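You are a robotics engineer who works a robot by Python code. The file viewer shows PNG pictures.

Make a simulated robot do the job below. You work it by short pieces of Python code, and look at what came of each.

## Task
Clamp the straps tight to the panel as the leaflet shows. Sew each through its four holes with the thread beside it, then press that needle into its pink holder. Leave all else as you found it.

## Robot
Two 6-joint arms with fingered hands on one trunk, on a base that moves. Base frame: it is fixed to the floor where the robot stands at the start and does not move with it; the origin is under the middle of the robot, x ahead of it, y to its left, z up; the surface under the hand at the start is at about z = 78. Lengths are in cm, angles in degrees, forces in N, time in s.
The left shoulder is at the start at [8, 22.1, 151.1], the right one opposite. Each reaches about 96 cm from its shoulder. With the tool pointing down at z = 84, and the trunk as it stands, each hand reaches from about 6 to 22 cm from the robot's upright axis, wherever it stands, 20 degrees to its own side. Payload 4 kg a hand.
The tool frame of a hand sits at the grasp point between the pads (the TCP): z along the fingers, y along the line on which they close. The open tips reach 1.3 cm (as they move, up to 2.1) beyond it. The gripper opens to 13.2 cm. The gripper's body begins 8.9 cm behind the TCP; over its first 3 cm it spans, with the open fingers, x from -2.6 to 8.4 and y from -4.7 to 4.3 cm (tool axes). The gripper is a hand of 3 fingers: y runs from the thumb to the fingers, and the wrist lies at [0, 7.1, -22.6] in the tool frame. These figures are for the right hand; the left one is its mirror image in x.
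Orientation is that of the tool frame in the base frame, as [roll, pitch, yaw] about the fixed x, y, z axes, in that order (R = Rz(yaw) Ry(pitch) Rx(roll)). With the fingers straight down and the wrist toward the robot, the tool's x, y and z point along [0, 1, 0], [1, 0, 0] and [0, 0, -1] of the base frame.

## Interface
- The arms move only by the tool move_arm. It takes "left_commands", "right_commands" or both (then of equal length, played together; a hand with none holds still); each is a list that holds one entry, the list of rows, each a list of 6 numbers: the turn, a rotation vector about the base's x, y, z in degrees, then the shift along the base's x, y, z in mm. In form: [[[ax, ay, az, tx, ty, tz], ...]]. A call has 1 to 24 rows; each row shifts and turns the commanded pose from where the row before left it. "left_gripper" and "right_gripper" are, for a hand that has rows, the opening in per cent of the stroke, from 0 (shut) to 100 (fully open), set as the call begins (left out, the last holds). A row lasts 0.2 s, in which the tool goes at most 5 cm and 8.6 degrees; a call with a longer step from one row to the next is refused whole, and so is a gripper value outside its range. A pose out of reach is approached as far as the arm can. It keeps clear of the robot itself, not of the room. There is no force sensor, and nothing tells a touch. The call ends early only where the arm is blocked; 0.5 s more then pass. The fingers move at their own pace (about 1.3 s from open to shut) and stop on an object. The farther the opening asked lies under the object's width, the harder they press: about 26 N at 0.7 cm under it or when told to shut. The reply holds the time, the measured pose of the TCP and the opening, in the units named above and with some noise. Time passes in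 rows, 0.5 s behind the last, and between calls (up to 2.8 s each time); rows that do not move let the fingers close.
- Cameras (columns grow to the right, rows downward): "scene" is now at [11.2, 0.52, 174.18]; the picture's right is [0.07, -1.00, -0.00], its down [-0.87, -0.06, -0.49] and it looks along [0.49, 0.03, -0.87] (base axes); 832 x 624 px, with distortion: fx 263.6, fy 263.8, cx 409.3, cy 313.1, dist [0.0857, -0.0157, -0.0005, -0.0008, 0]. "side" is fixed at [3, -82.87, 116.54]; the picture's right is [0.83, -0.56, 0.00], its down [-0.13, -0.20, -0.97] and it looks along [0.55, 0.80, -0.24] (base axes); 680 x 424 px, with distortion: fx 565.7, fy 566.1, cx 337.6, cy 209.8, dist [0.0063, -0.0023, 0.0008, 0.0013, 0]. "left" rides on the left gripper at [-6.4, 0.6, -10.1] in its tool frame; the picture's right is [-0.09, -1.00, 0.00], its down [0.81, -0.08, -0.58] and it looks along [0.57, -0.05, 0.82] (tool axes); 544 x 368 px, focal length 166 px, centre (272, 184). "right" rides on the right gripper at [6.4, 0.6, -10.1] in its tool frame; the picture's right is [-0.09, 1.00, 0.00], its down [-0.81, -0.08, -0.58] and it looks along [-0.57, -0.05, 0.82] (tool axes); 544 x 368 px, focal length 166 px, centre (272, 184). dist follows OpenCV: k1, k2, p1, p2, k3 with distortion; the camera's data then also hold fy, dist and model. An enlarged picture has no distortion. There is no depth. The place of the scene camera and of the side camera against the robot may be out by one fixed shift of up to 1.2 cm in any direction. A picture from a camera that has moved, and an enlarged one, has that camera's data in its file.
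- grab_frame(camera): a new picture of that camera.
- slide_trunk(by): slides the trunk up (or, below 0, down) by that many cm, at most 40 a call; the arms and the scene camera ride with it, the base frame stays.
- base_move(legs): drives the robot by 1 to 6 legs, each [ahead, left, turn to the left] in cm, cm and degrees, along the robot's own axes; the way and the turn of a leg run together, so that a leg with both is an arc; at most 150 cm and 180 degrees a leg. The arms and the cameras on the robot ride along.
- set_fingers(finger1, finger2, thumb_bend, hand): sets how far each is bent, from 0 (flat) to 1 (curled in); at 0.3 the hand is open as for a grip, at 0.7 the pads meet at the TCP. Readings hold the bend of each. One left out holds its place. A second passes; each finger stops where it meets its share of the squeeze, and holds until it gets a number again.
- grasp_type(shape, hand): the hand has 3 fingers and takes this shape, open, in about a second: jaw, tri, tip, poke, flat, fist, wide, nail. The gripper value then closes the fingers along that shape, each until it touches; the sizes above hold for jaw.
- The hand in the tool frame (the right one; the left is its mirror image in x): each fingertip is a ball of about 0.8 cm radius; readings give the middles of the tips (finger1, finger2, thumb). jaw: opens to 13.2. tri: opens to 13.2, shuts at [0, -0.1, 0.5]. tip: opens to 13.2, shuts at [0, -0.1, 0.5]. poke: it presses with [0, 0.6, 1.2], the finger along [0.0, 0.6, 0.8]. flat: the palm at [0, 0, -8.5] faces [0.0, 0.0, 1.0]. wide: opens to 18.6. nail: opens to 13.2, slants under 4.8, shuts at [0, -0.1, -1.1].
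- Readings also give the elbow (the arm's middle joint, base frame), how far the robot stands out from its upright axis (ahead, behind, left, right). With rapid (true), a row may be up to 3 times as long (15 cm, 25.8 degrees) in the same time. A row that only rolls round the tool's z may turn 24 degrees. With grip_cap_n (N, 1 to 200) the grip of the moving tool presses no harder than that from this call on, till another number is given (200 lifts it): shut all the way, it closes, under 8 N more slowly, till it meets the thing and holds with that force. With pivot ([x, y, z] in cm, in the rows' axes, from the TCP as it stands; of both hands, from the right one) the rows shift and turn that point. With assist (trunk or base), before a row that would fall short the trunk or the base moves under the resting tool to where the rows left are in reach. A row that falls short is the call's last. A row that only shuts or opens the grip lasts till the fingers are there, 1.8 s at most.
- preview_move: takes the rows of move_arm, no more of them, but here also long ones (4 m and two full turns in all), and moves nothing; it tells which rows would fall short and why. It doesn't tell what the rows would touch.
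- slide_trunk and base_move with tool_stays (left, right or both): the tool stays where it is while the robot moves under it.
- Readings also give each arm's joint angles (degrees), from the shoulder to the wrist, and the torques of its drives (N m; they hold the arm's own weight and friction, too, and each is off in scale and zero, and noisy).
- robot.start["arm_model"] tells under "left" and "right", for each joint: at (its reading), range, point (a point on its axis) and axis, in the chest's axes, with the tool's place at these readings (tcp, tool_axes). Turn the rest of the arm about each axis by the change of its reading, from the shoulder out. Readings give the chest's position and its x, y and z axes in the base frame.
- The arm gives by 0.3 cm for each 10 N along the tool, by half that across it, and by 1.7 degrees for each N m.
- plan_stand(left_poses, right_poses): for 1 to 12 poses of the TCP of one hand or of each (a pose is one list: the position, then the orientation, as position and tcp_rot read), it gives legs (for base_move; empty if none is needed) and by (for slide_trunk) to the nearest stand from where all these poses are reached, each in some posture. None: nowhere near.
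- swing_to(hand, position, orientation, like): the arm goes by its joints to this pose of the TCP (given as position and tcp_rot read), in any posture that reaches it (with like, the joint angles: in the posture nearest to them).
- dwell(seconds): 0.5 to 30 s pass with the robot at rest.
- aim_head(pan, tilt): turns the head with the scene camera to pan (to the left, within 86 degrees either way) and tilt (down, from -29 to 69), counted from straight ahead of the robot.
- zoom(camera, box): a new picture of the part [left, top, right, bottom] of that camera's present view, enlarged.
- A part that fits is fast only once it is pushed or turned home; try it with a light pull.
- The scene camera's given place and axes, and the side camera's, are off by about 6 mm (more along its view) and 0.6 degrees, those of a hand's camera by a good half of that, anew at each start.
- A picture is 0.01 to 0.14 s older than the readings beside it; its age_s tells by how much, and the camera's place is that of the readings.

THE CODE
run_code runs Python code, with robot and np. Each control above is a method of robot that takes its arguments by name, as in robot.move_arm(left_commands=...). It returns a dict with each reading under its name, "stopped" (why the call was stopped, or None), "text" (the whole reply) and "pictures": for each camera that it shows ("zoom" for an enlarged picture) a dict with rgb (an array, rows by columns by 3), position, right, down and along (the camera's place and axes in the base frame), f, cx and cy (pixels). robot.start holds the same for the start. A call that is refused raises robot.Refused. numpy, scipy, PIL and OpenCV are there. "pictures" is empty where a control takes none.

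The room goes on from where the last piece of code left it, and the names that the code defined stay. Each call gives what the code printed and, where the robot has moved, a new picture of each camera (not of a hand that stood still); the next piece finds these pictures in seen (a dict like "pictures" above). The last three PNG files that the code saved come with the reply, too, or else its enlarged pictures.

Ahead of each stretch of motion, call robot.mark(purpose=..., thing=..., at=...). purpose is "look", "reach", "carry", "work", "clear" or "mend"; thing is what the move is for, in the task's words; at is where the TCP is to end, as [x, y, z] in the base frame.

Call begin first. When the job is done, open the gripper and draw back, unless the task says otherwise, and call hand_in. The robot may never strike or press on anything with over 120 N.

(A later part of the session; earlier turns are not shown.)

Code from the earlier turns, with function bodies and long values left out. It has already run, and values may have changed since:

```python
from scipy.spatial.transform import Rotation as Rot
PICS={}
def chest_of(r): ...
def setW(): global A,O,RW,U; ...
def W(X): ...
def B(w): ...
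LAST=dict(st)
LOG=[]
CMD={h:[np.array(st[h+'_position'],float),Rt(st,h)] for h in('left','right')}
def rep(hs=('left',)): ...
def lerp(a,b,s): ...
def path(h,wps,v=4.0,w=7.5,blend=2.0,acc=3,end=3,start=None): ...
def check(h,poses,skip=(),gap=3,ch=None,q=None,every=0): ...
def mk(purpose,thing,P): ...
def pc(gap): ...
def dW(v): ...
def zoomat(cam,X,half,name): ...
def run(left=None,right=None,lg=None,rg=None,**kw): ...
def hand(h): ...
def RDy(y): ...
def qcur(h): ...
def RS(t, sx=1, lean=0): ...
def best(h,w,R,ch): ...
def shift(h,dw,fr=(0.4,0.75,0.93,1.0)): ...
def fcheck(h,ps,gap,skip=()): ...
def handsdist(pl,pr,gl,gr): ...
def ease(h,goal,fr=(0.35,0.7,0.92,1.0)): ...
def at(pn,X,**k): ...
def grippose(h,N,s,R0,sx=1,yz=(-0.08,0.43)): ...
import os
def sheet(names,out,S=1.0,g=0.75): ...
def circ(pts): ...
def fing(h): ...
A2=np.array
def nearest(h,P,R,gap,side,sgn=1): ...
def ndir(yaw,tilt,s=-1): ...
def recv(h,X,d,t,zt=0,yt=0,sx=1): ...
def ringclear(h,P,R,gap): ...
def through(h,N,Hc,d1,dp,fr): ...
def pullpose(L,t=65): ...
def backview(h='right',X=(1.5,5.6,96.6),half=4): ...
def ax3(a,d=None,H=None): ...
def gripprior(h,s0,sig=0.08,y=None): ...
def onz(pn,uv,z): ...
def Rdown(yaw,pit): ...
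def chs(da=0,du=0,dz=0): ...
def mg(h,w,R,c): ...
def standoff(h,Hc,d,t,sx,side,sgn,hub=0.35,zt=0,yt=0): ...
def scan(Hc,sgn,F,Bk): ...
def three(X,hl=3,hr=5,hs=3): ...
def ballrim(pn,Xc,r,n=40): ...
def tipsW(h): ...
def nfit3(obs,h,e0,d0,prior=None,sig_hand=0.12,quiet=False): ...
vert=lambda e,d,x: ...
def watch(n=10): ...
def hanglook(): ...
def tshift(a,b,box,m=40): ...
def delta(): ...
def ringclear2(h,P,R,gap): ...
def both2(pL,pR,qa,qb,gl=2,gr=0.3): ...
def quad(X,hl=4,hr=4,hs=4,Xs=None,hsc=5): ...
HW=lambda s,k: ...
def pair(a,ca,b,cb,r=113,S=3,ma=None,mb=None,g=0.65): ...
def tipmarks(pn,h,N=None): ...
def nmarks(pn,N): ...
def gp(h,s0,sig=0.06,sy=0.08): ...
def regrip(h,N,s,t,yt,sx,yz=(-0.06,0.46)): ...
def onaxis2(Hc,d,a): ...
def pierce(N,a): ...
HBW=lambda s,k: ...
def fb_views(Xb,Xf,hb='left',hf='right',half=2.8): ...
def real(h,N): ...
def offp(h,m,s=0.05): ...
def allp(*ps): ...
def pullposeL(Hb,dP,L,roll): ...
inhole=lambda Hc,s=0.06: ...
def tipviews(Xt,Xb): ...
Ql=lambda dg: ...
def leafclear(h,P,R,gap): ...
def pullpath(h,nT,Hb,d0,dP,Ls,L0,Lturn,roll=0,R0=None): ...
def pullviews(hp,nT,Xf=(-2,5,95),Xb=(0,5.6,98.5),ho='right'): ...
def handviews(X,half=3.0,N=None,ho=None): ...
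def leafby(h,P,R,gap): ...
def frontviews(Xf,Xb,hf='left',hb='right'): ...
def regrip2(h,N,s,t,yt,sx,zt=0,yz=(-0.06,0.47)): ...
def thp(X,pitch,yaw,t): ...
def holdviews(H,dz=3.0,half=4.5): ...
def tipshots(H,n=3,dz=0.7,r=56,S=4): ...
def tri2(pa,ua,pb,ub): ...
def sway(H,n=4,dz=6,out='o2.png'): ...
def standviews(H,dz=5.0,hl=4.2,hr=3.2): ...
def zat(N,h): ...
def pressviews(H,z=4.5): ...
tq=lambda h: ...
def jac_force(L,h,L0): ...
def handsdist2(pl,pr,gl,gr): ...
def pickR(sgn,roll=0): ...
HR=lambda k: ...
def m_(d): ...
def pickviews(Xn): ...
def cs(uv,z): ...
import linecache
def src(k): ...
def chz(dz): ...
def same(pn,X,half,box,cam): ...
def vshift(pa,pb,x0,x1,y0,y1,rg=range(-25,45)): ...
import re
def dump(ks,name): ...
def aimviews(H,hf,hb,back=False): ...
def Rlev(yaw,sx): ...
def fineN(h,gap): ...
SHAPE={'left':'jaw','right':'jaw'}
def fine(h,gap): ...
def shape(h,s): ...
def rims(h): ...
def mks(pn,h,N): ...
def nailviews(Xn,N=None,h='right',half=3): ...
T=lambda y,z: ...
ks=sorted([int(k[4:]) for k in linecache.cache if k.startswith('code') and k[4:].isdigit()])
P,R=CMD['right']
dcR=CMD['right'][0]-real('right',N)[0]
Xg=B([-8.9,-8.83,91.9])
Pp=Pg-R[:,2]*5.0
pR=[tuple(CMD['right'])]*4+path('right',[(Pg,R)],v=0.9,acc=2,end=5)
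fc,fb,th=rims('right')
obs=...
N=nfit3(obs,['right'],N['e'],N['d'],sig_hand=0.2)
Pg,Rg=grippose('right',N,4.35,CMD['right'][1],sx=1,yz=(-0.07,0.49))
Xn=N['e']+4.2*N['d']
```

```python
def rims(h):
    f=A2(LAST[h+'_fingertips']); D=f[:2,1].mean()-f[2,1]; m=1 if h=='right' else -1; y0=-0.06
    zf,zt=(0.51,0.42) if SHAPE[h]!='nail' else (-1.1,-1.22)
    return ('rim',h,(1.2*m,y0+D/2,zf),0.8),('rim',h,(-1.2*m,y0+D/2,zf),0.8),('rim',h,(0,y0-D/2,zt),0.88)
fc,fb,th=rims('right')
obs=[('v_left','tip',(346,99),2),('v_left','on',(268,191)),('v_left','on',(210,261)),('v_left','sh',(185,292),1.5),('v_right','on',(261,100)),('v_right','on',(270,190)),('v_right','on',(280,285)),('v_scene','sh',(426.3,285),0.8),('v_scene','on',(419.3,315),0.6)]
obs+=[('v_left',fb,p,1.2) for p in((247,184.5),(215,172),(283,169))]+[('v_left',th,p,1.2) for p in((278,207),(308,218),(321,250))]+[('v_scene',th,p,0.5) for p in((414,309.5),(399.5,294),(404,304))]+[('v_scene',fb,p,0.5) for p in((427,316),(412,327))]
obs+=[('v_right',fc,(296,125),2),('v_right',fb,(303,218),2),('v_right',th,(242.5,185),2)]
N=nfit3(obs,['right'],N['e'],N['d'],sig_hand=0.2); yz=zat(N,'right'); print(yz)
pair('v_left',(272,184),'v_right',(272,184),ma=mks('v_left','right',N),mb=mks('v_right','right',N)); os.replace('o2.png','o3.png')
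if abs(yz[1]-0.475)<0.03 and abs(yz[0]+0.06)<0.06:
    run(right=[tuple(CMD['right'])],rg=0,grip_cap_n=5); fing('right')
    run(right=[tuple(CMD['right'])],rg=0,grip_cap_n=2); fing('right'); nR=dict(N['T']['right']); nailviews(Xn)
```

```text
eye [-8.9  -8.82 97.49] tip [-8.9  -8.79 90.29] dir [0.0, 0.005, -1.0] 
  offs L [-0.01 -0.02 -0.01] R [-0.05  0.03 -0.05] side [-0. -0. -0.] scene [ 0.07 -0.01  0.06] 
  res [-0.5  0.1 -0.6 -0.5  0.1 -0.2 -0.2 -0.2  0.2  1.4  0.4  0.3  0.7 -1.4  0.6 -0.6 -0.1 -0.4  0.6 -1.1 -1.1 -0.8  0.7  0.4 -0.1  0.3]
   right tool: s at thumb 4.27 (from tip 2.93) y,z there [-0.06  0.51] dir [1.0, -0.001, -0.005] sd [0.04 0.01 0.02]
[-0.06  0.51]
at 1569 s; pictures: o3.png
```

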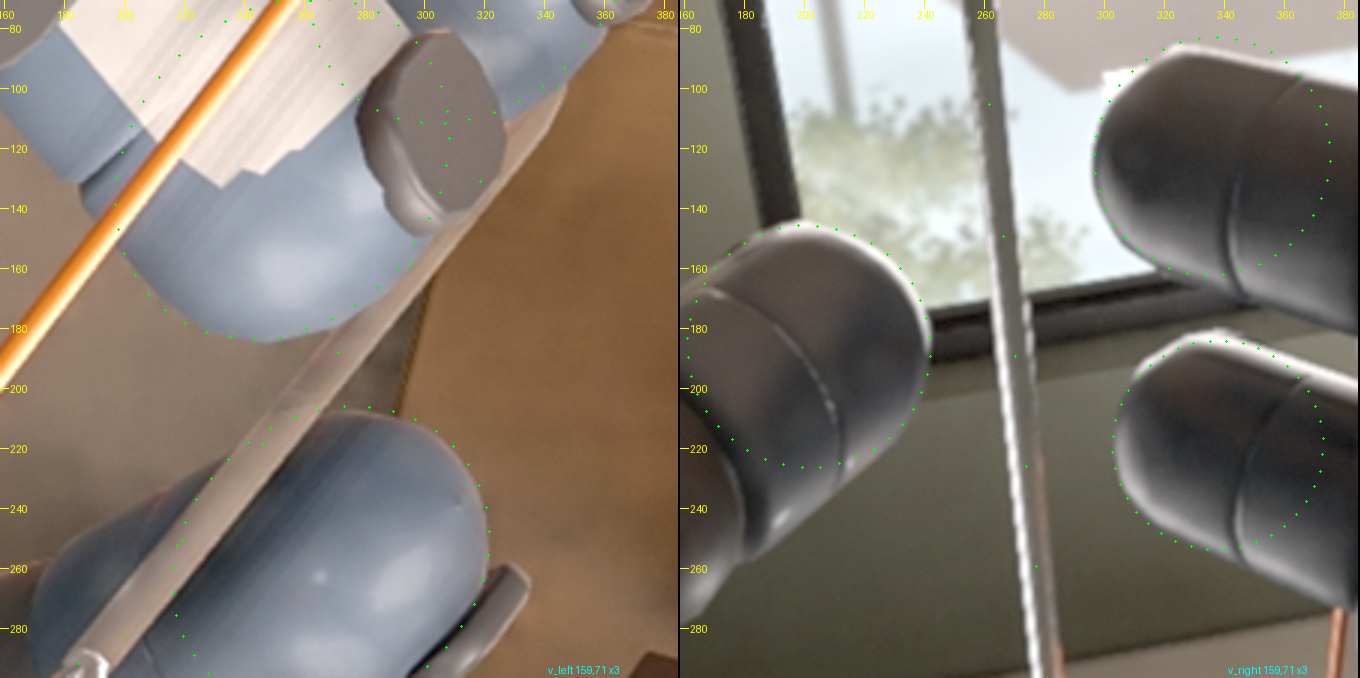

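```python
st={}
for h in('left','right'):
    U_=np.unique(np.array([np.ravel(r[h+'_fingertips']) for r in LOG if r.get(h+'_shape')=='jaw' and r['t']>380]),axis=0); D=(U_[:,1]+U_[:,4])/2-U_[:,7]; zf=(U_[:,2]+U_[:,5])/2; zt=U_[:,8]; ym=((U_[:,1]+U_[:,4])/2+U_[:,7])/2
    for lo,hi in((2.6,3.6),(1.9,2.6),(1.35,1.8),(1.0,1.35),(0.5,1.0)):
        k=(D>lo)&(D<=hi)
        if k.sum(): st[h,lo]=(zf[k].mean()+zt[k].mean())/2; print(h,lo,hi,k.sum(),'zf %.3f zt %.3f mid %.3f sd %.3f ymid %.3f'%(zf[k].mean(),zt[k].mean(),st[h,lo],((zf+zt)/2)[k].std(),ym[k].mean()))
tg=0.465+st['right',1.35]-st['right',2.6]; print('target',tg)
if abs(tg-0.51)<0.03:
    run(right=[tuple(CMD['right'])],rg=0,grip_cap_n=5); fing('right')
    run(right=[tuple(CMD['right'])],rg=0,grip_cap_n=2); fing('right'); nR=dict(N['T']['right']); nailviews(Xn)
```

```text
left 2.6 3.6 36 zf 0.498 zt 0.364 mid 0.431 sd 0.040 ymid -0.095
left 1.35 1.8 15 zf 0.546 zt 0.415 mid 0.480 sd 0.055 ymid -0.075
left 1.0 1.35 8 zf 0.499 zt 0.339 mid 0.419 sd 0.052 ymid -0.070
left 0.5 1.0 22 zf 0.477 zt 0.321 mid 0.399 sd 0.083 ymid -0.030
right 2.6 3.6 29 zf 0.523 zt 0.394 mid 0.459 sd 0.031 ymid -0.062
right 1.35 1.8 14 zf 0.535 zt 0.411 mid 0.473 sd 0.033 ymid -0.117
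right 1.0 1.35 10 zf 0.479 zt 0.257 mid 0.368 sd 0.035 ymid -0.017
right 0.5 1.0 19 zf 0.471 zt 0.303 mid 0.387 sd 0.066 ymid -0.067
target 0.4793226600985222
at 1569 s; pictures: none, as the robot has not moved
```

```python
run(right=[tuple(CMD['right'])],rg=0,grip_cap_n=5); D=fing('right')
run(right=shift('right',[0,0,0.8],(0.3,0.75,1.0)),rg=0,grip_cap_n=2); fing('right'); nR=dict(N['T']['right']); Xn=Xn+[0,0,0.8]; nailviews(Xn)
```

```text
right t 1570.3 [[1.2, 0.47, 0.34], [-1.23, 0.43, 0.37], [-0.03, -0.45, 0.29]] D 0.90
right t 1571.4 [[1.26, 0.52, 0.42], [-1.14, 0.48, 0.5], [-0.03, -0.58, 0.3]] D 1.08
at 1572 s; pictures: scene, right, side, o2.png, o1.png
```

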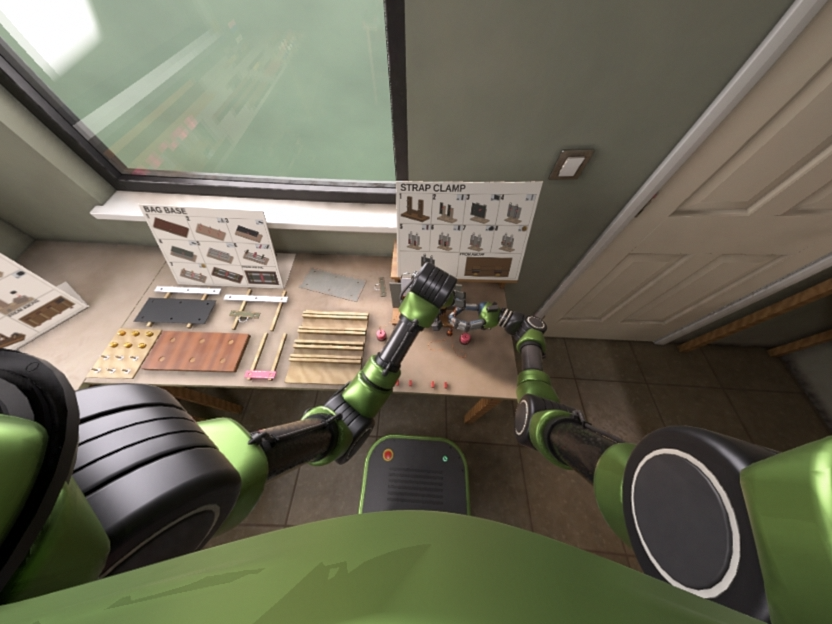

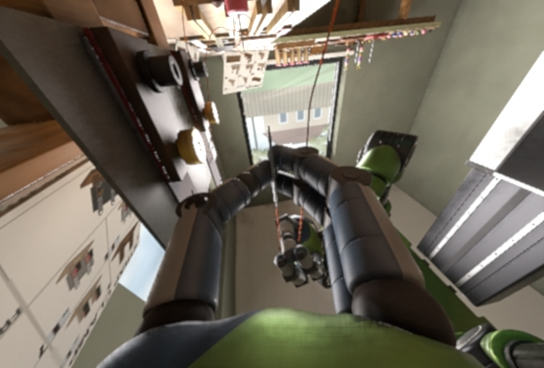

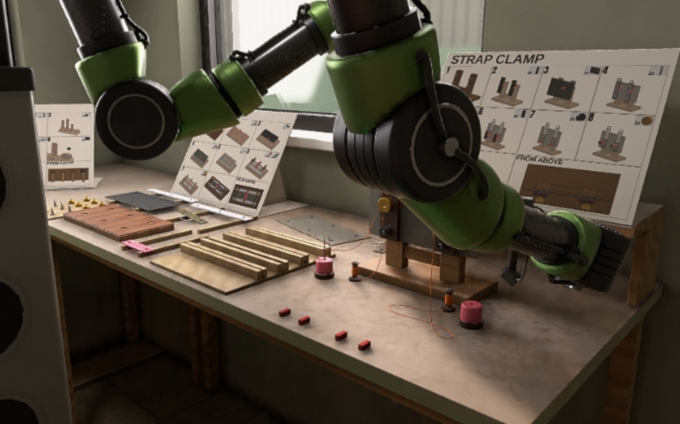

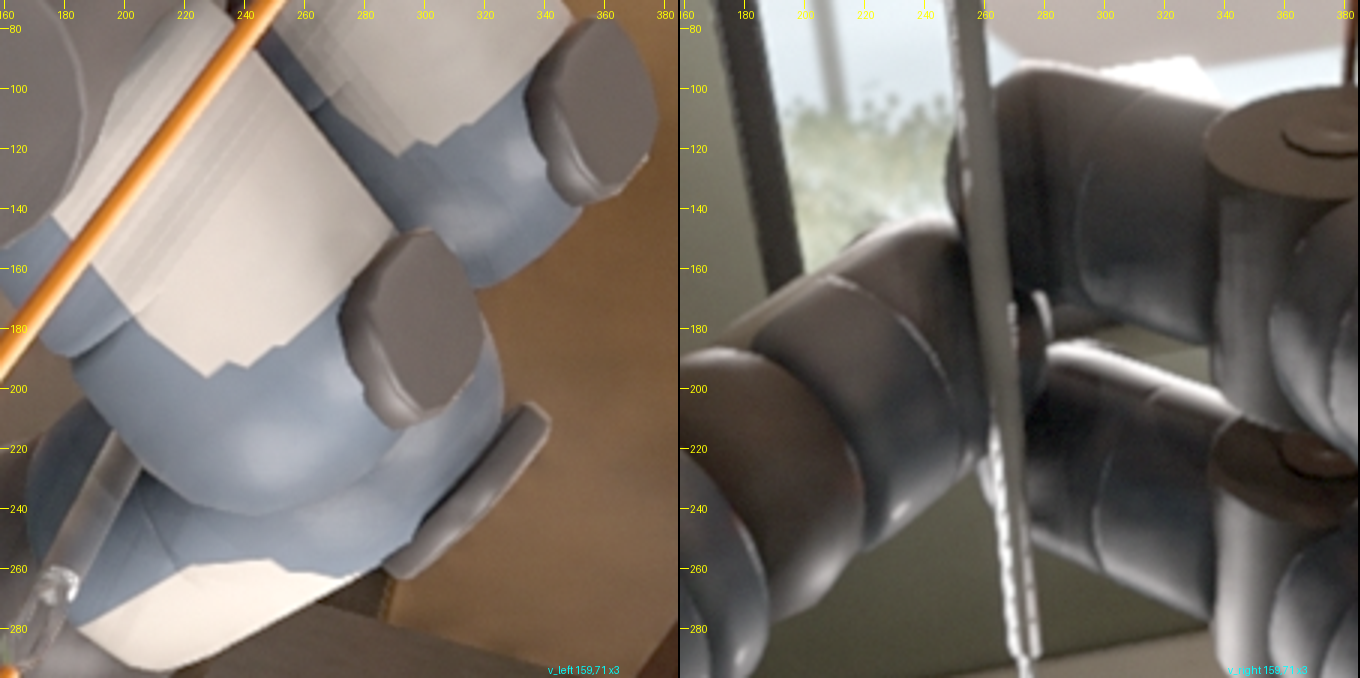

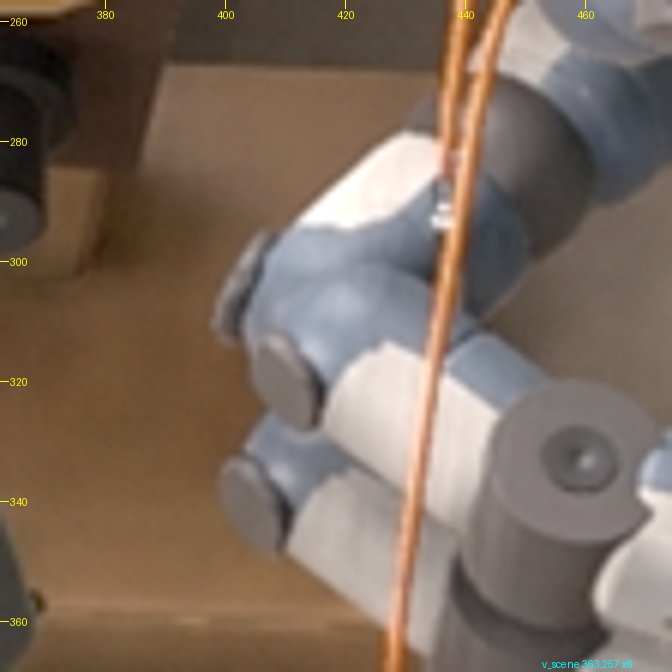

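```python
ch=chest_of(LAST); P0,R0=CMD['left']; tp=A2([0,-1.5,-0.2]); Xt0=W(P0+R0@tp); hv=A2([-8.9,-8.82,Xt0[2]])-Xt0; Lh=Xt0[2]-90.3; print('thumb',Xt0,'hang off',hv,'len',Lh)
Tt=A2([-13.8,-2.0,78.05]); dl=A2([-0.75,0.66,0]); R1=Rot.from_rotvec(dW([0,-1,0])*np.radians(20)).as_matrix()@RS(50,1)
def Lp(Xh,R): return B(Xh-hv)-R@tp,R
wp=[Lp(A2([-11.5,-5.5,101.0]),lerp((P0,R0),(P0,R1),0.3)[1]),Lp(Tt+[0,0,Lh+1.5],R1),Lp(Tt+[0,0,Lh]+dl*0.3,R1)]
for an,rr in((12,Lh-0.1),(26,Lh-0.25),(42,Lh-0.5),(57,Lh-0.9),(70,Lh-1.3)): wp.append(Lp(Tt+dl*rr*np.sin(np.radians(an))+[0,0,rr*np.cos(np.radians(an))],R1))
pL=path('left',wp[:3],v=0.8,w=3,blend=2,acc=4,end=3); pL+=path('left',wp[3:],v=0.9,blend=1.5,acc=3,end=4,start=pL[-1]); check('left',pL,gap=0,every=6); fcheck('left',pL,0)
Xg=Tt-dl*-2.8; yw=np.degrees(np.arctan2(-dl[1],-dl[0]))-90; Rg=RDy(yw); print(yw,RW.T@Rg[:,0],best('right',A2([Xg[0],Xg[1],77.8]),Rg,ch)); SHAPE['right']='nail'; print(handsdist(pL[-1],(B([Xg[0],Xg[1],77.8]),Rg),0,1)); fcheck('right',[(B([Xg[0],Xg[1],77.8]),Rg)],1,skip=('table',))
P,R=CMD['right']; Pb=P-R[:,2]*5.5; Pw_=B([-13,-12,90]); pR=path('right',[(Pw_,Rg)],v=1,w=4.0,start=(Pb,R)); pR=[(Pb,R)]*10+pR; check('right',pR,gap=1); fcheck('right',pR,1); print(len(pL),len(pR)); both2(pL,pR,qcur('left'),qcur('right'),0,1); SHAPE['right']='jaw'
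```

```text
thumb [ -9.71  -8.03 104.41] hang off [ 0.81 -0.79  0.  ] len 14.114309606080923
   0 [-10.1  -9.2 105. ] [ -34.   11.  112.  -15. -104.  -60.] [(7.4, 'sR', 'tip'), (8.6, 'pan', 'tip')]
   6 [-12.1  -6.7 102.4] [-31.   4. 115. -11. -99. -62.] [(9.0, 'sR', 'tip'), (9.6, 'pan', 'tip')]
   12 [-13.6  -4.4  98.7] [-26.  -2. 115.  -4. -91. -65.] [(9.7, 'nutR', 'tip'), (10.5, 'nutL', 'finger')]
   18 [-14.9  -2.4  94.6] [-21.  -6. 111.   2. -83. -70.] [(9.8, 'nutR', 'tip'), (10.1, 'nutL', 'finger')]
   24 [-16.5  -1.   92.8] [-19.  -9. 111.   3. -80. -72.] [(11.4, 'nutR', 'tip'), (11.6, 'nutL', 'finger')]
   30 [-20.1   2.2  90.8] [-16. -16. 114.   5. -76. -76.] [(10.8, 'table', 'tip'), (12.3, 'holdL', 'finger')]
   36 [-22.8   4.6  87. ] [-12. -21. 111.   6. -69. -81.] [(7.0, 'table', 'tip'), (10.4, 'rack', 'finger')]
   42 [-24.    5.6  83.4] [-10. -22. 106.   7. -62. -84.] [(3.4, 'table', 'tip'), (8.2, 'rack', 'palm')]
left 43 rows; ikerr 0.0 joint margin (np.float64(10.9), 0, array([ -34.,   11.,  112.,  -15., -104.,  -60.])) max step 1 end q [-10. -22. 106.   7. -62. -84.] 
   clear [(3.4, 'table', 'tip', 42), (7.4, 'sR', 'tip', 0), (8.2, 'rack', 'palm', 42), (8.6, 'pan', 'tip', 0)]
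  fine left [(3.6, 'table', 'thumb', 42), (7.4, 'sR', 'fing', 0), (8.1, 'rack', 'palm', 42), (8.6, 'pan', 'fing', 0), (9.1, 'gR', 'thumb', 0)]
-131.34777721969368 [ 0.75 -0.66  0.  ] [(23, [-27, -1, 84, 19, -47, 149]), (3, [-27, -1, 84, -161, 47, -31])]
(np.float64(3.0), 'hub', 'box')
  fine right [(5.5, 'spoolL', 'thumb', 0), (5.8, 'capR', 'cam', 0), (5.9, 'nutR', 'cam', 0), (6.5, 'flR', 'cam', 0), (7.0, 'standbase', 'thumb', 0)]
right 37 rows; ikerr 0.0 joint margin (np.float64(16.5), 0, array([ 21.,  19.,  46.,  94., -82., 155.])) max step 9 end q [ -7.  -3. 106.  26. -73. 138.] 
   clear [(4.7, 'pan', 'finger', 23), (4.8, 'nutR', 'finger', 29), (5.1, 'redR', 'finger', 27), (6.5, 'sR', 'finger', 32)]
  fine right [(3.8, 'pan', 'thumb', 24), (4.0, 'nutR', 'thumb', 30), (4.3, 'redR', 'thumb', 27), (4.9, 'sR', 'thumb', 26), (5.3, 'gR', 'thumb', 26)]
43 37
arms (np.float64(8.5), 'tip', 'tip') [8.7, 8.6, 8.5, 8.5, 8.5, 8.5, 8.6, 8.7, 8.7, 8.7, 8.7, 8.6, 8.6, 8.6, 8.6, 8.7, 8.8, 8.8, 8.9, 8.9, 8.8, 8.7, 8.8, 9.2, 9.8, 10.3, 10.9, 11.5, 12.0, 12.6, 13.1, 13.6, 14.1, 14.5, 14.9, 15.3, 15.8, 16.3, 16.7, 17.2, 17.5, 17.7, 17.8] 
 hands [9.1, 9.1, 9.1, 9.1, 9.2, 9.3, 9.5, 9.6, 9.7, 9.7, 9.7, 9.7, 9.6, 9.6, 9.6, 9.7, 9.7, 9.8, 9.9, 9.9, 9.7, 9.6, 9.6, 9.9, 10.4, 10.9, 11.4, 11.9, 12.4, 12.9, 13.4, 13.8, 14.3, 14.7, 15.0, 15.1, 15.5, 16.2, 16.6, 17.0, 17.4, 17.6, 17.7]
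at 1572 s; pictures: none, as the robot has not moved
```

```python
Tt=A2([-13.8,-0.5,78.05])
wp=[Lp(A2([-12.5,-7.8,100.5]),lerp((P0,R0),(P0,R1),0.3)[1]),Lp(A2([-13.2,-7.0,Tt[2]+Lh+1.6]),R1),Lp(Tt+[0,-0.8,Lh+1.0],R1),Lp(Tt+[0,0,Lh]+dl*0.3,R1)]
for an,rr in((12,Lh-0.1),(26,Lh-0.25),(42,Lh-0.5),(57,Lh-0.9),(70,Lh-1.3)): wp.append(Lp(Tt+dl*rr*np.sin(np.radians(an))+[0,0,rr*np.cos(np.radians(an))],R1))
pL=path('left',wp[:4],v=1.0,w=3,blend=2.5,acc=4,end=5); pL+=path('left',wp[4:],v=1.1,blend=1.5,acc=3,end=4,start=pL[-1]); check('left',pL,gap=0)
Xg=Tt+dl*2.8; mk('mend','right needle',B([Xg[0],Xg[1],78]))
P,R=CMD['right']; run(right=[(P,R)]*2+path('right',[(Pb,R)],v=1.3,acc=3,end=3),rg=pc(2.6)); shape('right','nail')
Pw_=B([-13,-12,90]); pR=[(Pb,R)]*(len(pL)-28)+path('right',[(Pw_,Rg)],v=1,w=4.2); check('right',pR,gap=1); print(len(pL),len(pR)); both2(pL,pR,qcur('left'),qcur('right'),0,1)
run(left=pL,right=pR,rg=pc(1.0)); rep(('left','right'))
Xn=B(Tt+dl*4+[0,0,0.2]); quad(Xn,5,6,4.5,hsc=5)
```

```text
left 40 rows; ikerr 0.0 joint margin (np.float64(11.0), 0, array([ -34.,   11.,  112.,  -15., -104.,  -60.])) max step 2 end q [ -6. -23. 106.   9. -63. -88.] 
   clear [(3.4, 'table', 'tip', 39), (7.0, 'rack', 'finger', 39), (7.5, 'sR', 'tip', 0), (8.6, 'pan', 'tip', 0)]
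right 38 rows; ikerr 0.0 joint margin (np.float64(16.5), 0, array([ 21.,  19.,  46.,  94., -82., 155.])) max step 3 end q [ -7.  -3. 106.  26. -73. 138.] 
   clear [(4.7, 'pan', 'finger', 24), (4.8, 'nutR', 'finger', 31), (5.1, 'redR', 'finger', 29), (6.5, 'sR', 'finger', 33)]
40 38
arms (np.float64(5.7), 'tip', 'tip') [8.6, 8.4, 8.1, 7.8, 7.5, 7.3, 7.0, 6.6, 6.2, 5.9, 5.7, 5.7, 6.0, 6.5, 7.2, 7.9, 8.7, 9.4, 10.0, 10.3, 10.4, 10.4, 10.5, 10.9, 11.6, 12.3, 13.0, 13.7, 14.4, 15.0, 15.6, 16.2, 16.7, 17.2, 17.6, 18.0, 18.4, 18.8, 19.0, 19.2] 
 hands [9.0, 8.8, 8.6, 8.3, 8.1, 7.9, 7.8, 7.5, 7.2, 7.0, 6.9, 7.0, 7.3, 7.9, 8.6, 9.3, 9.9, 10.6, 11.1, 11.4, 11.5, 11.4, 11.4, 11.8, 12.4, 13.0, 13.7, 14.3, 14.9, 15.5, 16.1, 16.6, 17.0, 17.4, 17.7, 18.0, 18.3, 18.6, 18.9, 19.0]
left t 1586.5 W [-23.86   7.14  83.37] meas-cmd [ 0.14  0.02 -0.02] [-0.3  0.3  0.3] gap 0.0 q [ -7. -23. 106.   9. -63. -87.]
right t 1586.5 W [-12.82 -11.86  89.82] meas-cmd [ 0.18  0.14 -0.18] [0.3 0.1 0.3] gap 0.97 q [ -7.  -3. 106.  27. -73. 137.]
at 1588 s; pictures: scene, right, left, side, o1.png
```

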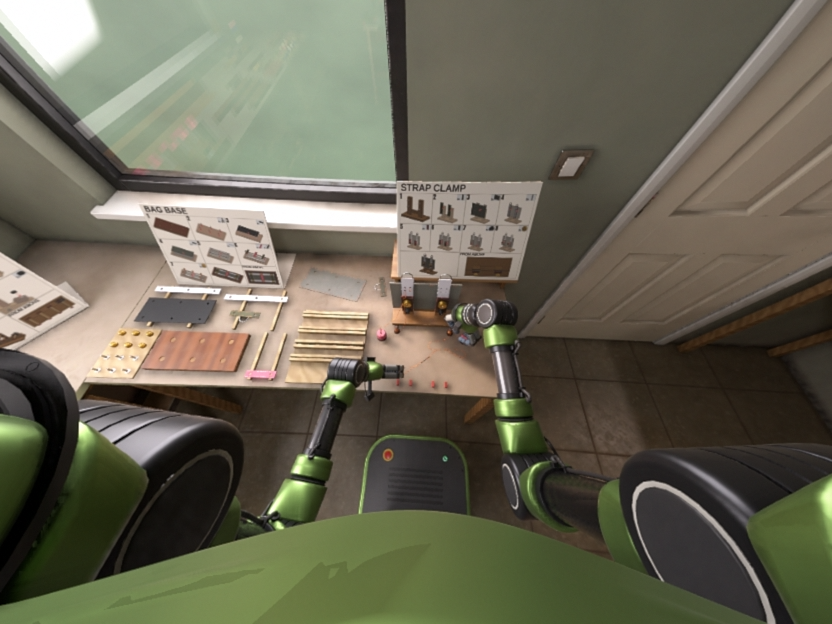

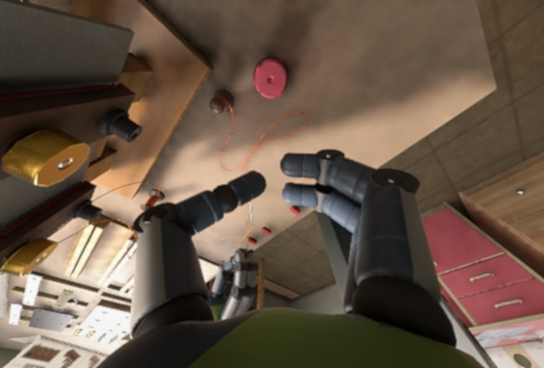

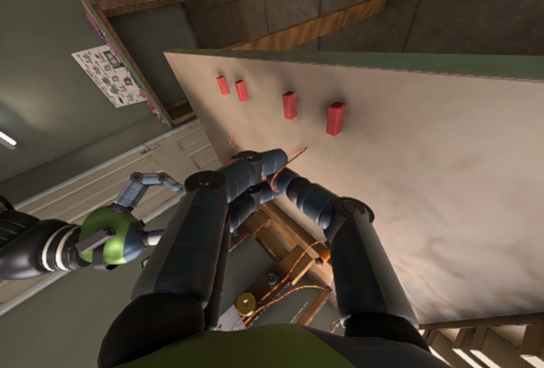

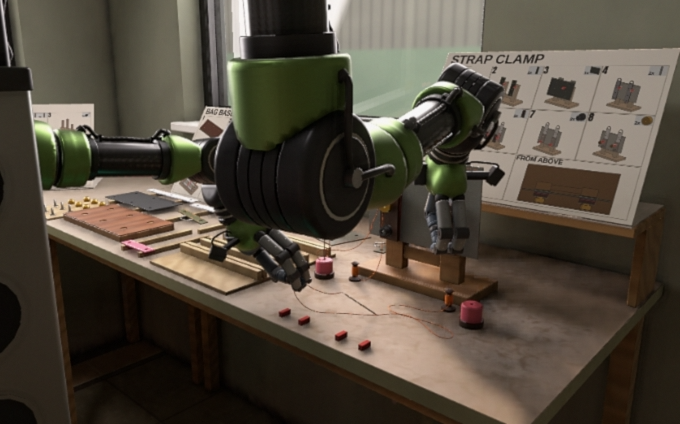

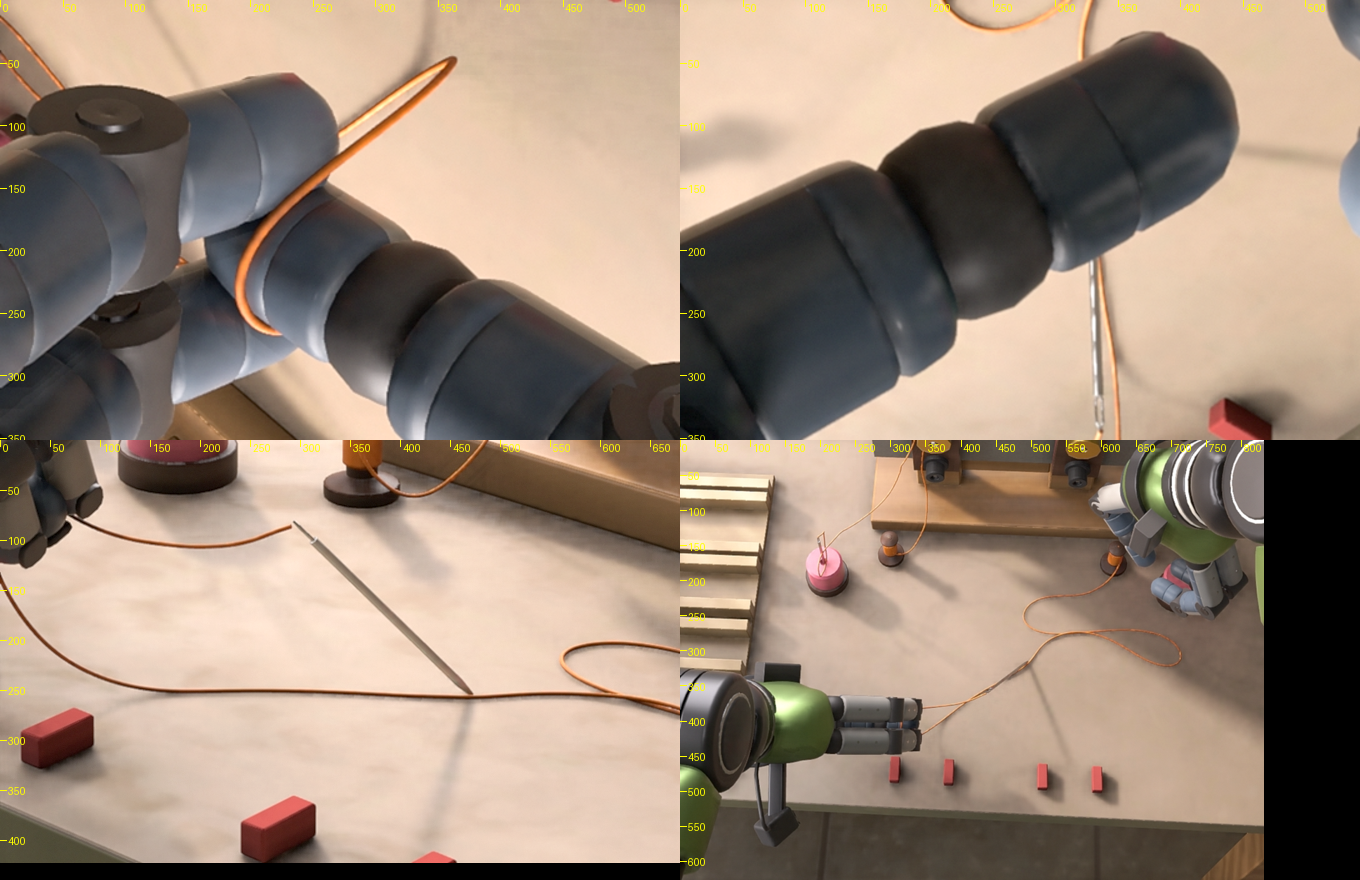

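```python
print(same('v_side',Xn,4.5,(250,50,520,280),'side'))
print('eye',tri2('v_side',(294,83),'v_scene',(428,365)),'tip',onz('v_side',(472,254),78.1),onz('v_scene',(494,316),78.1))
print('strand',[onz('v_side',p,78.1).round(1).tolist() for p in((150,250),(300,252),(472,256),(600,254),(562,218),(620,203))])
Xn=B([-19,0,80]); quad(Xn,5,8,5.5,hsc=3)
```

```text
1.08
eye (array([-21.09,   0.89,  83.43]), 1.28) tip [-16.25  -2.08  78.1 ] [-16.53  -2.54  78.1 ]
strand [[-21.9, 4.5, 78.1], [-19.3, 1.4, 78.1], [-16.4, -2.2, 78.1], [-13.9, -4.6, 78.1], [-12.7, -2.4, 78.1], [-10.8, -3.0, 78.1]]
at 1592 s; pictures: o1.png
```

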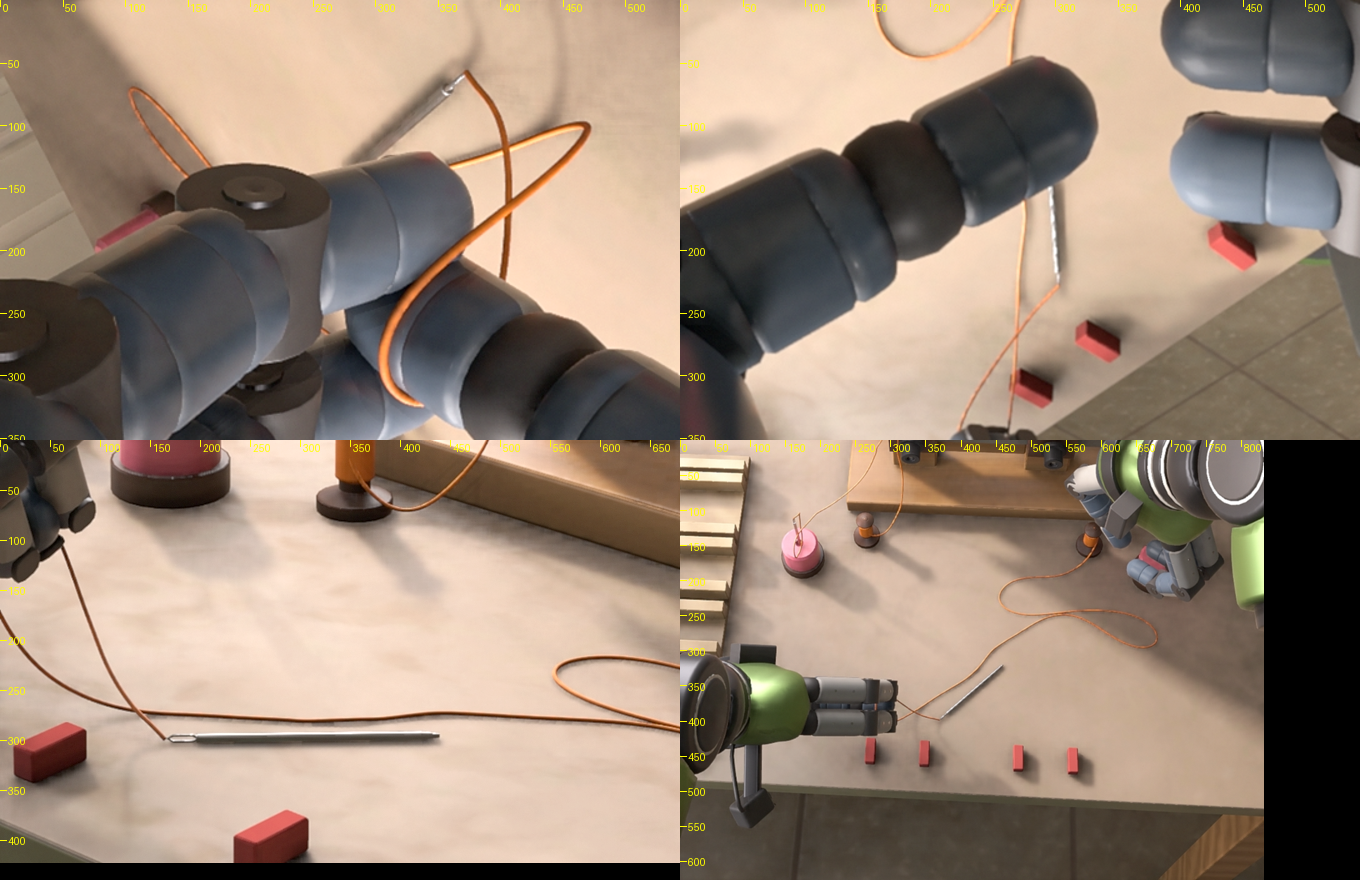

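```python
e1,t1=onz('v_side',(166,299),78.18),onz('v_side',(439,296),78.18); e2,t2=onz('v_scene',(371.6,394),78.18),onz('v_scene',(458,322),78.18); print(e1,t1,e2,t2,onz('v_right',(303,227),78.18),'strand',onz('v_side',(330,280),78.1))
eN=(e1+e2)/2; dL_=(t1+t2-e1-e2); dL_/=np.linalg.norm(dL_); yw=np.degrees(np.arctan2(dL_[1],dL_[0]))-90
s0N=4.45; Xg=eN+s0N*dL_; Rg=RDy(yw)@Rot.from_euler('x',8,degrees=True).as_matrix()
if (RW.T@Rg[:,1])[2]<0: Rg=RDy(yw)@Rot.from_euler('x',-8,degrees=True).as_matrix()
Pg=B(Xg)-Rg@[0,-0.3,-0.25]+dW([-0.13,0,0]); Pg[2]=77.8; Ph=Pg+[0,0,0.8]
pR=path('right',[(Ph+dW([1.5,-2.5,5]),Rg),(Ph+[0,0,1.5],Rg),(Ph,Rg)],v=2.2,w=6,blend=2,acc=3,end=5); check('right',pR,gap=1,skip=('table',)); hd=min(handsdist(tuple(CMD['left']),p,0,1) for p in pR+[(Pg,Rg)]); print(hd,RW.T@Rg[:,0]); assert hd[0]>0.7
mk('mend','right needle',Pg); run(right=pR,rg=pc(0.55)); rep(('right',)); fing('right')
Xn=B(Xg); quad(Xn,4,4.6,3,hsc=3)
```

```text
[-23.2    2.38  78.18] [-18.22  -2.78  78.18] [-23.24   2.44  78.18] [-18.6   -2.49  78.18] [-22.94   2.7   78.18] strand [-19.27   0.09  78.1 ]
right 12 rows; ikerr 0.0 joint margin (np.float64(7.7), 9, array([-31.,  -4.,  92.,   8., -57., 164.])) max step 4 end q [-31.  -4.  90.   8. -55. 164.] 
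   clear [(5.5, 'nutR', 'finger', 0), (6.9, 'holdR', 'tip', 2), (6.9, 'redR', 'finger', 0), (7.5, 'capR', 'finger', 1)]
(np.float64(1.7), 'hub', 'box') [ 0.69 -0.72  0.  ]
right t 1595.4 W [-20.44  -1.01  78.44] meas-cmd [ 0.08  0.03 -0.16] [-0.1  0.2  0.1] gap 0.65 q [-31.  -4.  90.   8. -55. 165.]
right t 1595.4 [[1.21, 1.07, -1.1], [-1.18, 1.12, -1.15], [-0.05, -1.17, -1.25]] D 2.27
at 1597 s; pictures: scene, right, side, o1.png
```

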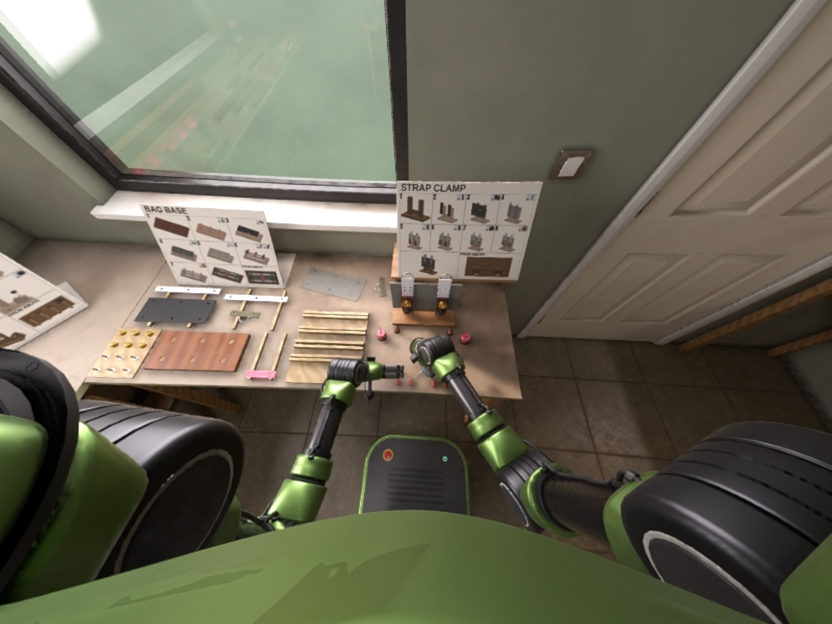

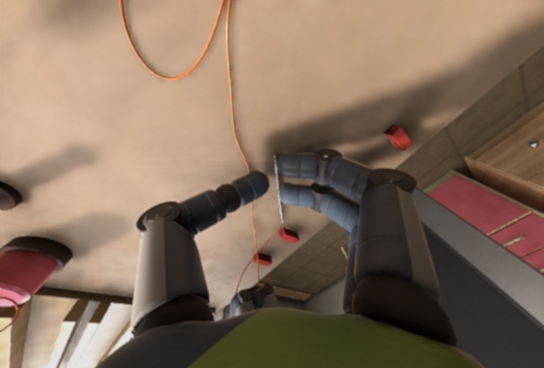

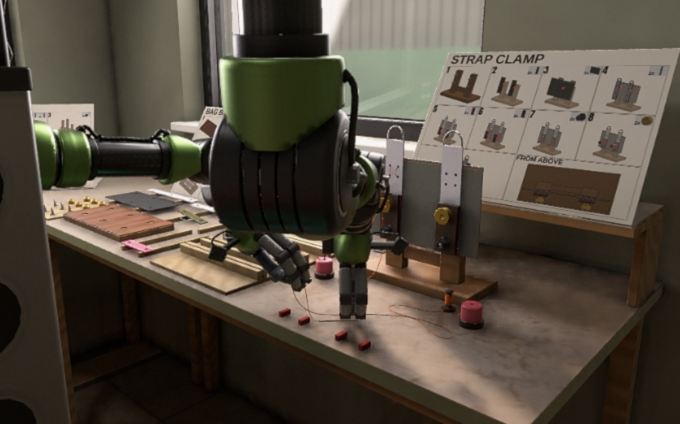

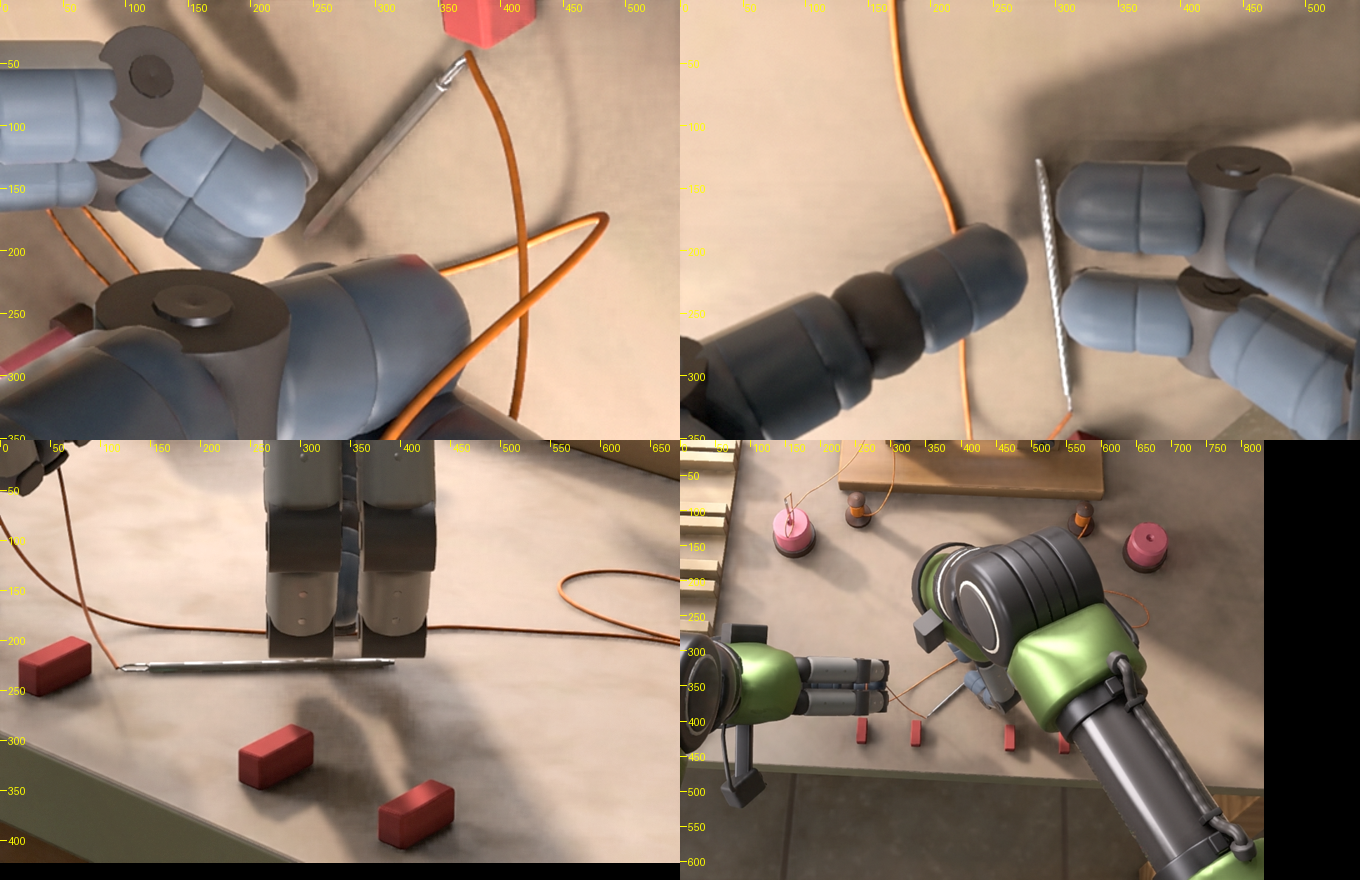

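```python
import cv2
def tmatch(pa,pb,c,w,h,sr=45):
    a=np.asarray(PICS[pa]['rgb']).astype(np.float32); b=np.asarray(PICS[pb]['rgb']).astype(np.float32); x,y=int(c[0]),int(c[1]); T=a[y-h:y+h+1,x-w:x+w+1]; x0,y0=max(0,x-w-sr),max(0,y-h-sr)
    m=cv2.matchTemplate(b[y0:y+h+sr+1,x0:x+w+sr+1],T,cv2.TM_CCOEFF_NORMED); _,v,_,p=cv2.minMaxLoc(m); return A2([x0+p[0]+w-x,y0+p[1]+h-y],float),round(v,2)
zoomat('side',Xn,3,'t_'); os.remove('t_.png')
se,ve=tmatch('v_side','t_',(128,226),24,10); k2=vshift('v_side','t_',190,255,218,236); print('eye shift',se,ve,'mid',k2)
if ve<0.6 or abs(se[1]-k2)>7: se=A2([0,k2],float)
es,ts=onz('v_side',(117,229),78.18),onz('v_side',(395,222),78.18); er,tr=onz('v_right',(312,328),78.18),onz('v_right',(287,128),78.18); print(es,ts,er,tr)
d_=(ts-es)/np.linalg.norm(ts-es); off=tr-ts+((er-es)-(tr-ts))*0.35; off-=d_*(off@d_)*0.5
eN=onz('v_side',A2([117,229])+se,78.18)+off; mN=onz('v_side',A2([256+se[0],225.5+k2]),78.18)+off; dL_=0.5*(mN-eN)/np.linalg.norm(mN-eN)+0.5*d_; dL_/=np.linalg.norm(dL_); nL_=A2([-dL_[1],dL_[0],0]); yw=np.degrees(np.arctan2(dL_[1],dL_[0]))-90
Xg=mN+0.85*dL_; Rg=RDy(yw)@Rot.from_euler('x',8,degrees=True).as_matrix()
if (RW.T@Rg[:,1])[2]<0: Rg=RDy(yw)@Rot.from_euler('x',-8,degrees=True).as_matrix()
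dc=CMD['right'][0]-hand('right')[0]; Pg=B(Xg)-Rg@[0,-0.3,-0.25]+dc; Pg[2]=77.82; print(W(Pg),yw,'dc',RW.T@dc)
P,R=CMD['left']; RL2=Rot.from_rotvec(dW([-1,0,0])*np.radians(15)).as_matrix()@R; PL2=P+R@tp-RL2@tp+dW([0,0,0.2]); pL=path('left',[(PL2,RL2)],w=4,acc=2,end=2); print((RW.T@RL2)[:,2]); fcheck('left',pL,0)
pR=[tuple(CMD['right'])]+path('right',[(Pg+[0,0,0.8],Rg),(Pg,Rg)],v=0.7,w=4,blend=0.3,acc=2,end=3); hd=handsdist(pL[-1],(Pg,Rg),0,1); print(hd); assert hd[0]>0.6
mk('mend','right needle',Pg); run(left=pL,right=pR,rg=pc(0.9)); rep(('right',))
Xn=B(Xg); zoomat('right',Xn,4.4,'a_right')
run(right=shift('right',0.12*nL_+[0,0,-0.15],(0.5,1,1,1)),rg=0,grip_cap_n=6); rep(('right',)); fing('right'); zoomat('right',Xn,4.4,'b_right'); zoomat('side',Xn,3,'b_side')
P,R=CMD['right']; run(right=[(P+[0,0,z],R) for z in(0.15,0.35,0.7,1.1,1.4)],rg=0,grip_cap_n=6); fing('right'); zoomat('side',Xn,3,'c_side'); zoomat('left',Xn,3,'c_left'); zoomat('right',Xn+[0,0,1.4],4.4,'c_right')
[os.remove(n+'.png') for n in('a_right','b_right','b_side','c_side','c_left','c_right')]; sheet(['a_right','b_right','b_side','c_side','c_left','c_right'],'o1.png')
```

```text
eye shift [-16.   6.] 0.73 mid 6
[-24.85   2.76  78.18] [-19.65  -2.29  78.18] [-24.5    2.73  78.18] [-19.51  -2.23  78.18]
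[-22.29  -0.37  77.82] -134.1716831873195 dc [-0.03  0.08  0.2 ]
[ 0.22 -0.9  -0.39]
  fine left [(2.6, 'table', 'thumb', 4), (5.2, 'rack', 'palm', 4), (11.6, 'holdL', 'thumb', 1), (14.9, 'spoolL', 'fing', 0), (18.2, 'standbase', 'fing', 0)]
(np.float64(1.9), 'fing', 'box')
right t 1601.6 W [-22.19  -0.3   77.84] meas-cmd [0.1  0.07 0.02] [-0.1  0.1 -0.1] gap 0.97 q [-33.  -5.  90.   8. -54. 165.]
right t 1603.4 W [-22.    -0.14  77.73] meas-cmd [0.21 0.15 0.06] [0.1 0.  0.4] gap 0.0 q [-33.  -5.  90.   9. -53. 164.]
right t 1603.4 [[1.23, 0.7, -1.12], [-1.26, 0.64, -1.24], [0.03, -0.57, -1.38]] D 1.24
right t 1604.8 [[1.23, 0.7, -1.12], [-1.26, 0.64, -1.24], [-0.03, -0.45, -1.33]] D 1.12
at 1606 s; pictures: scene, right, left, side, o1.png
```

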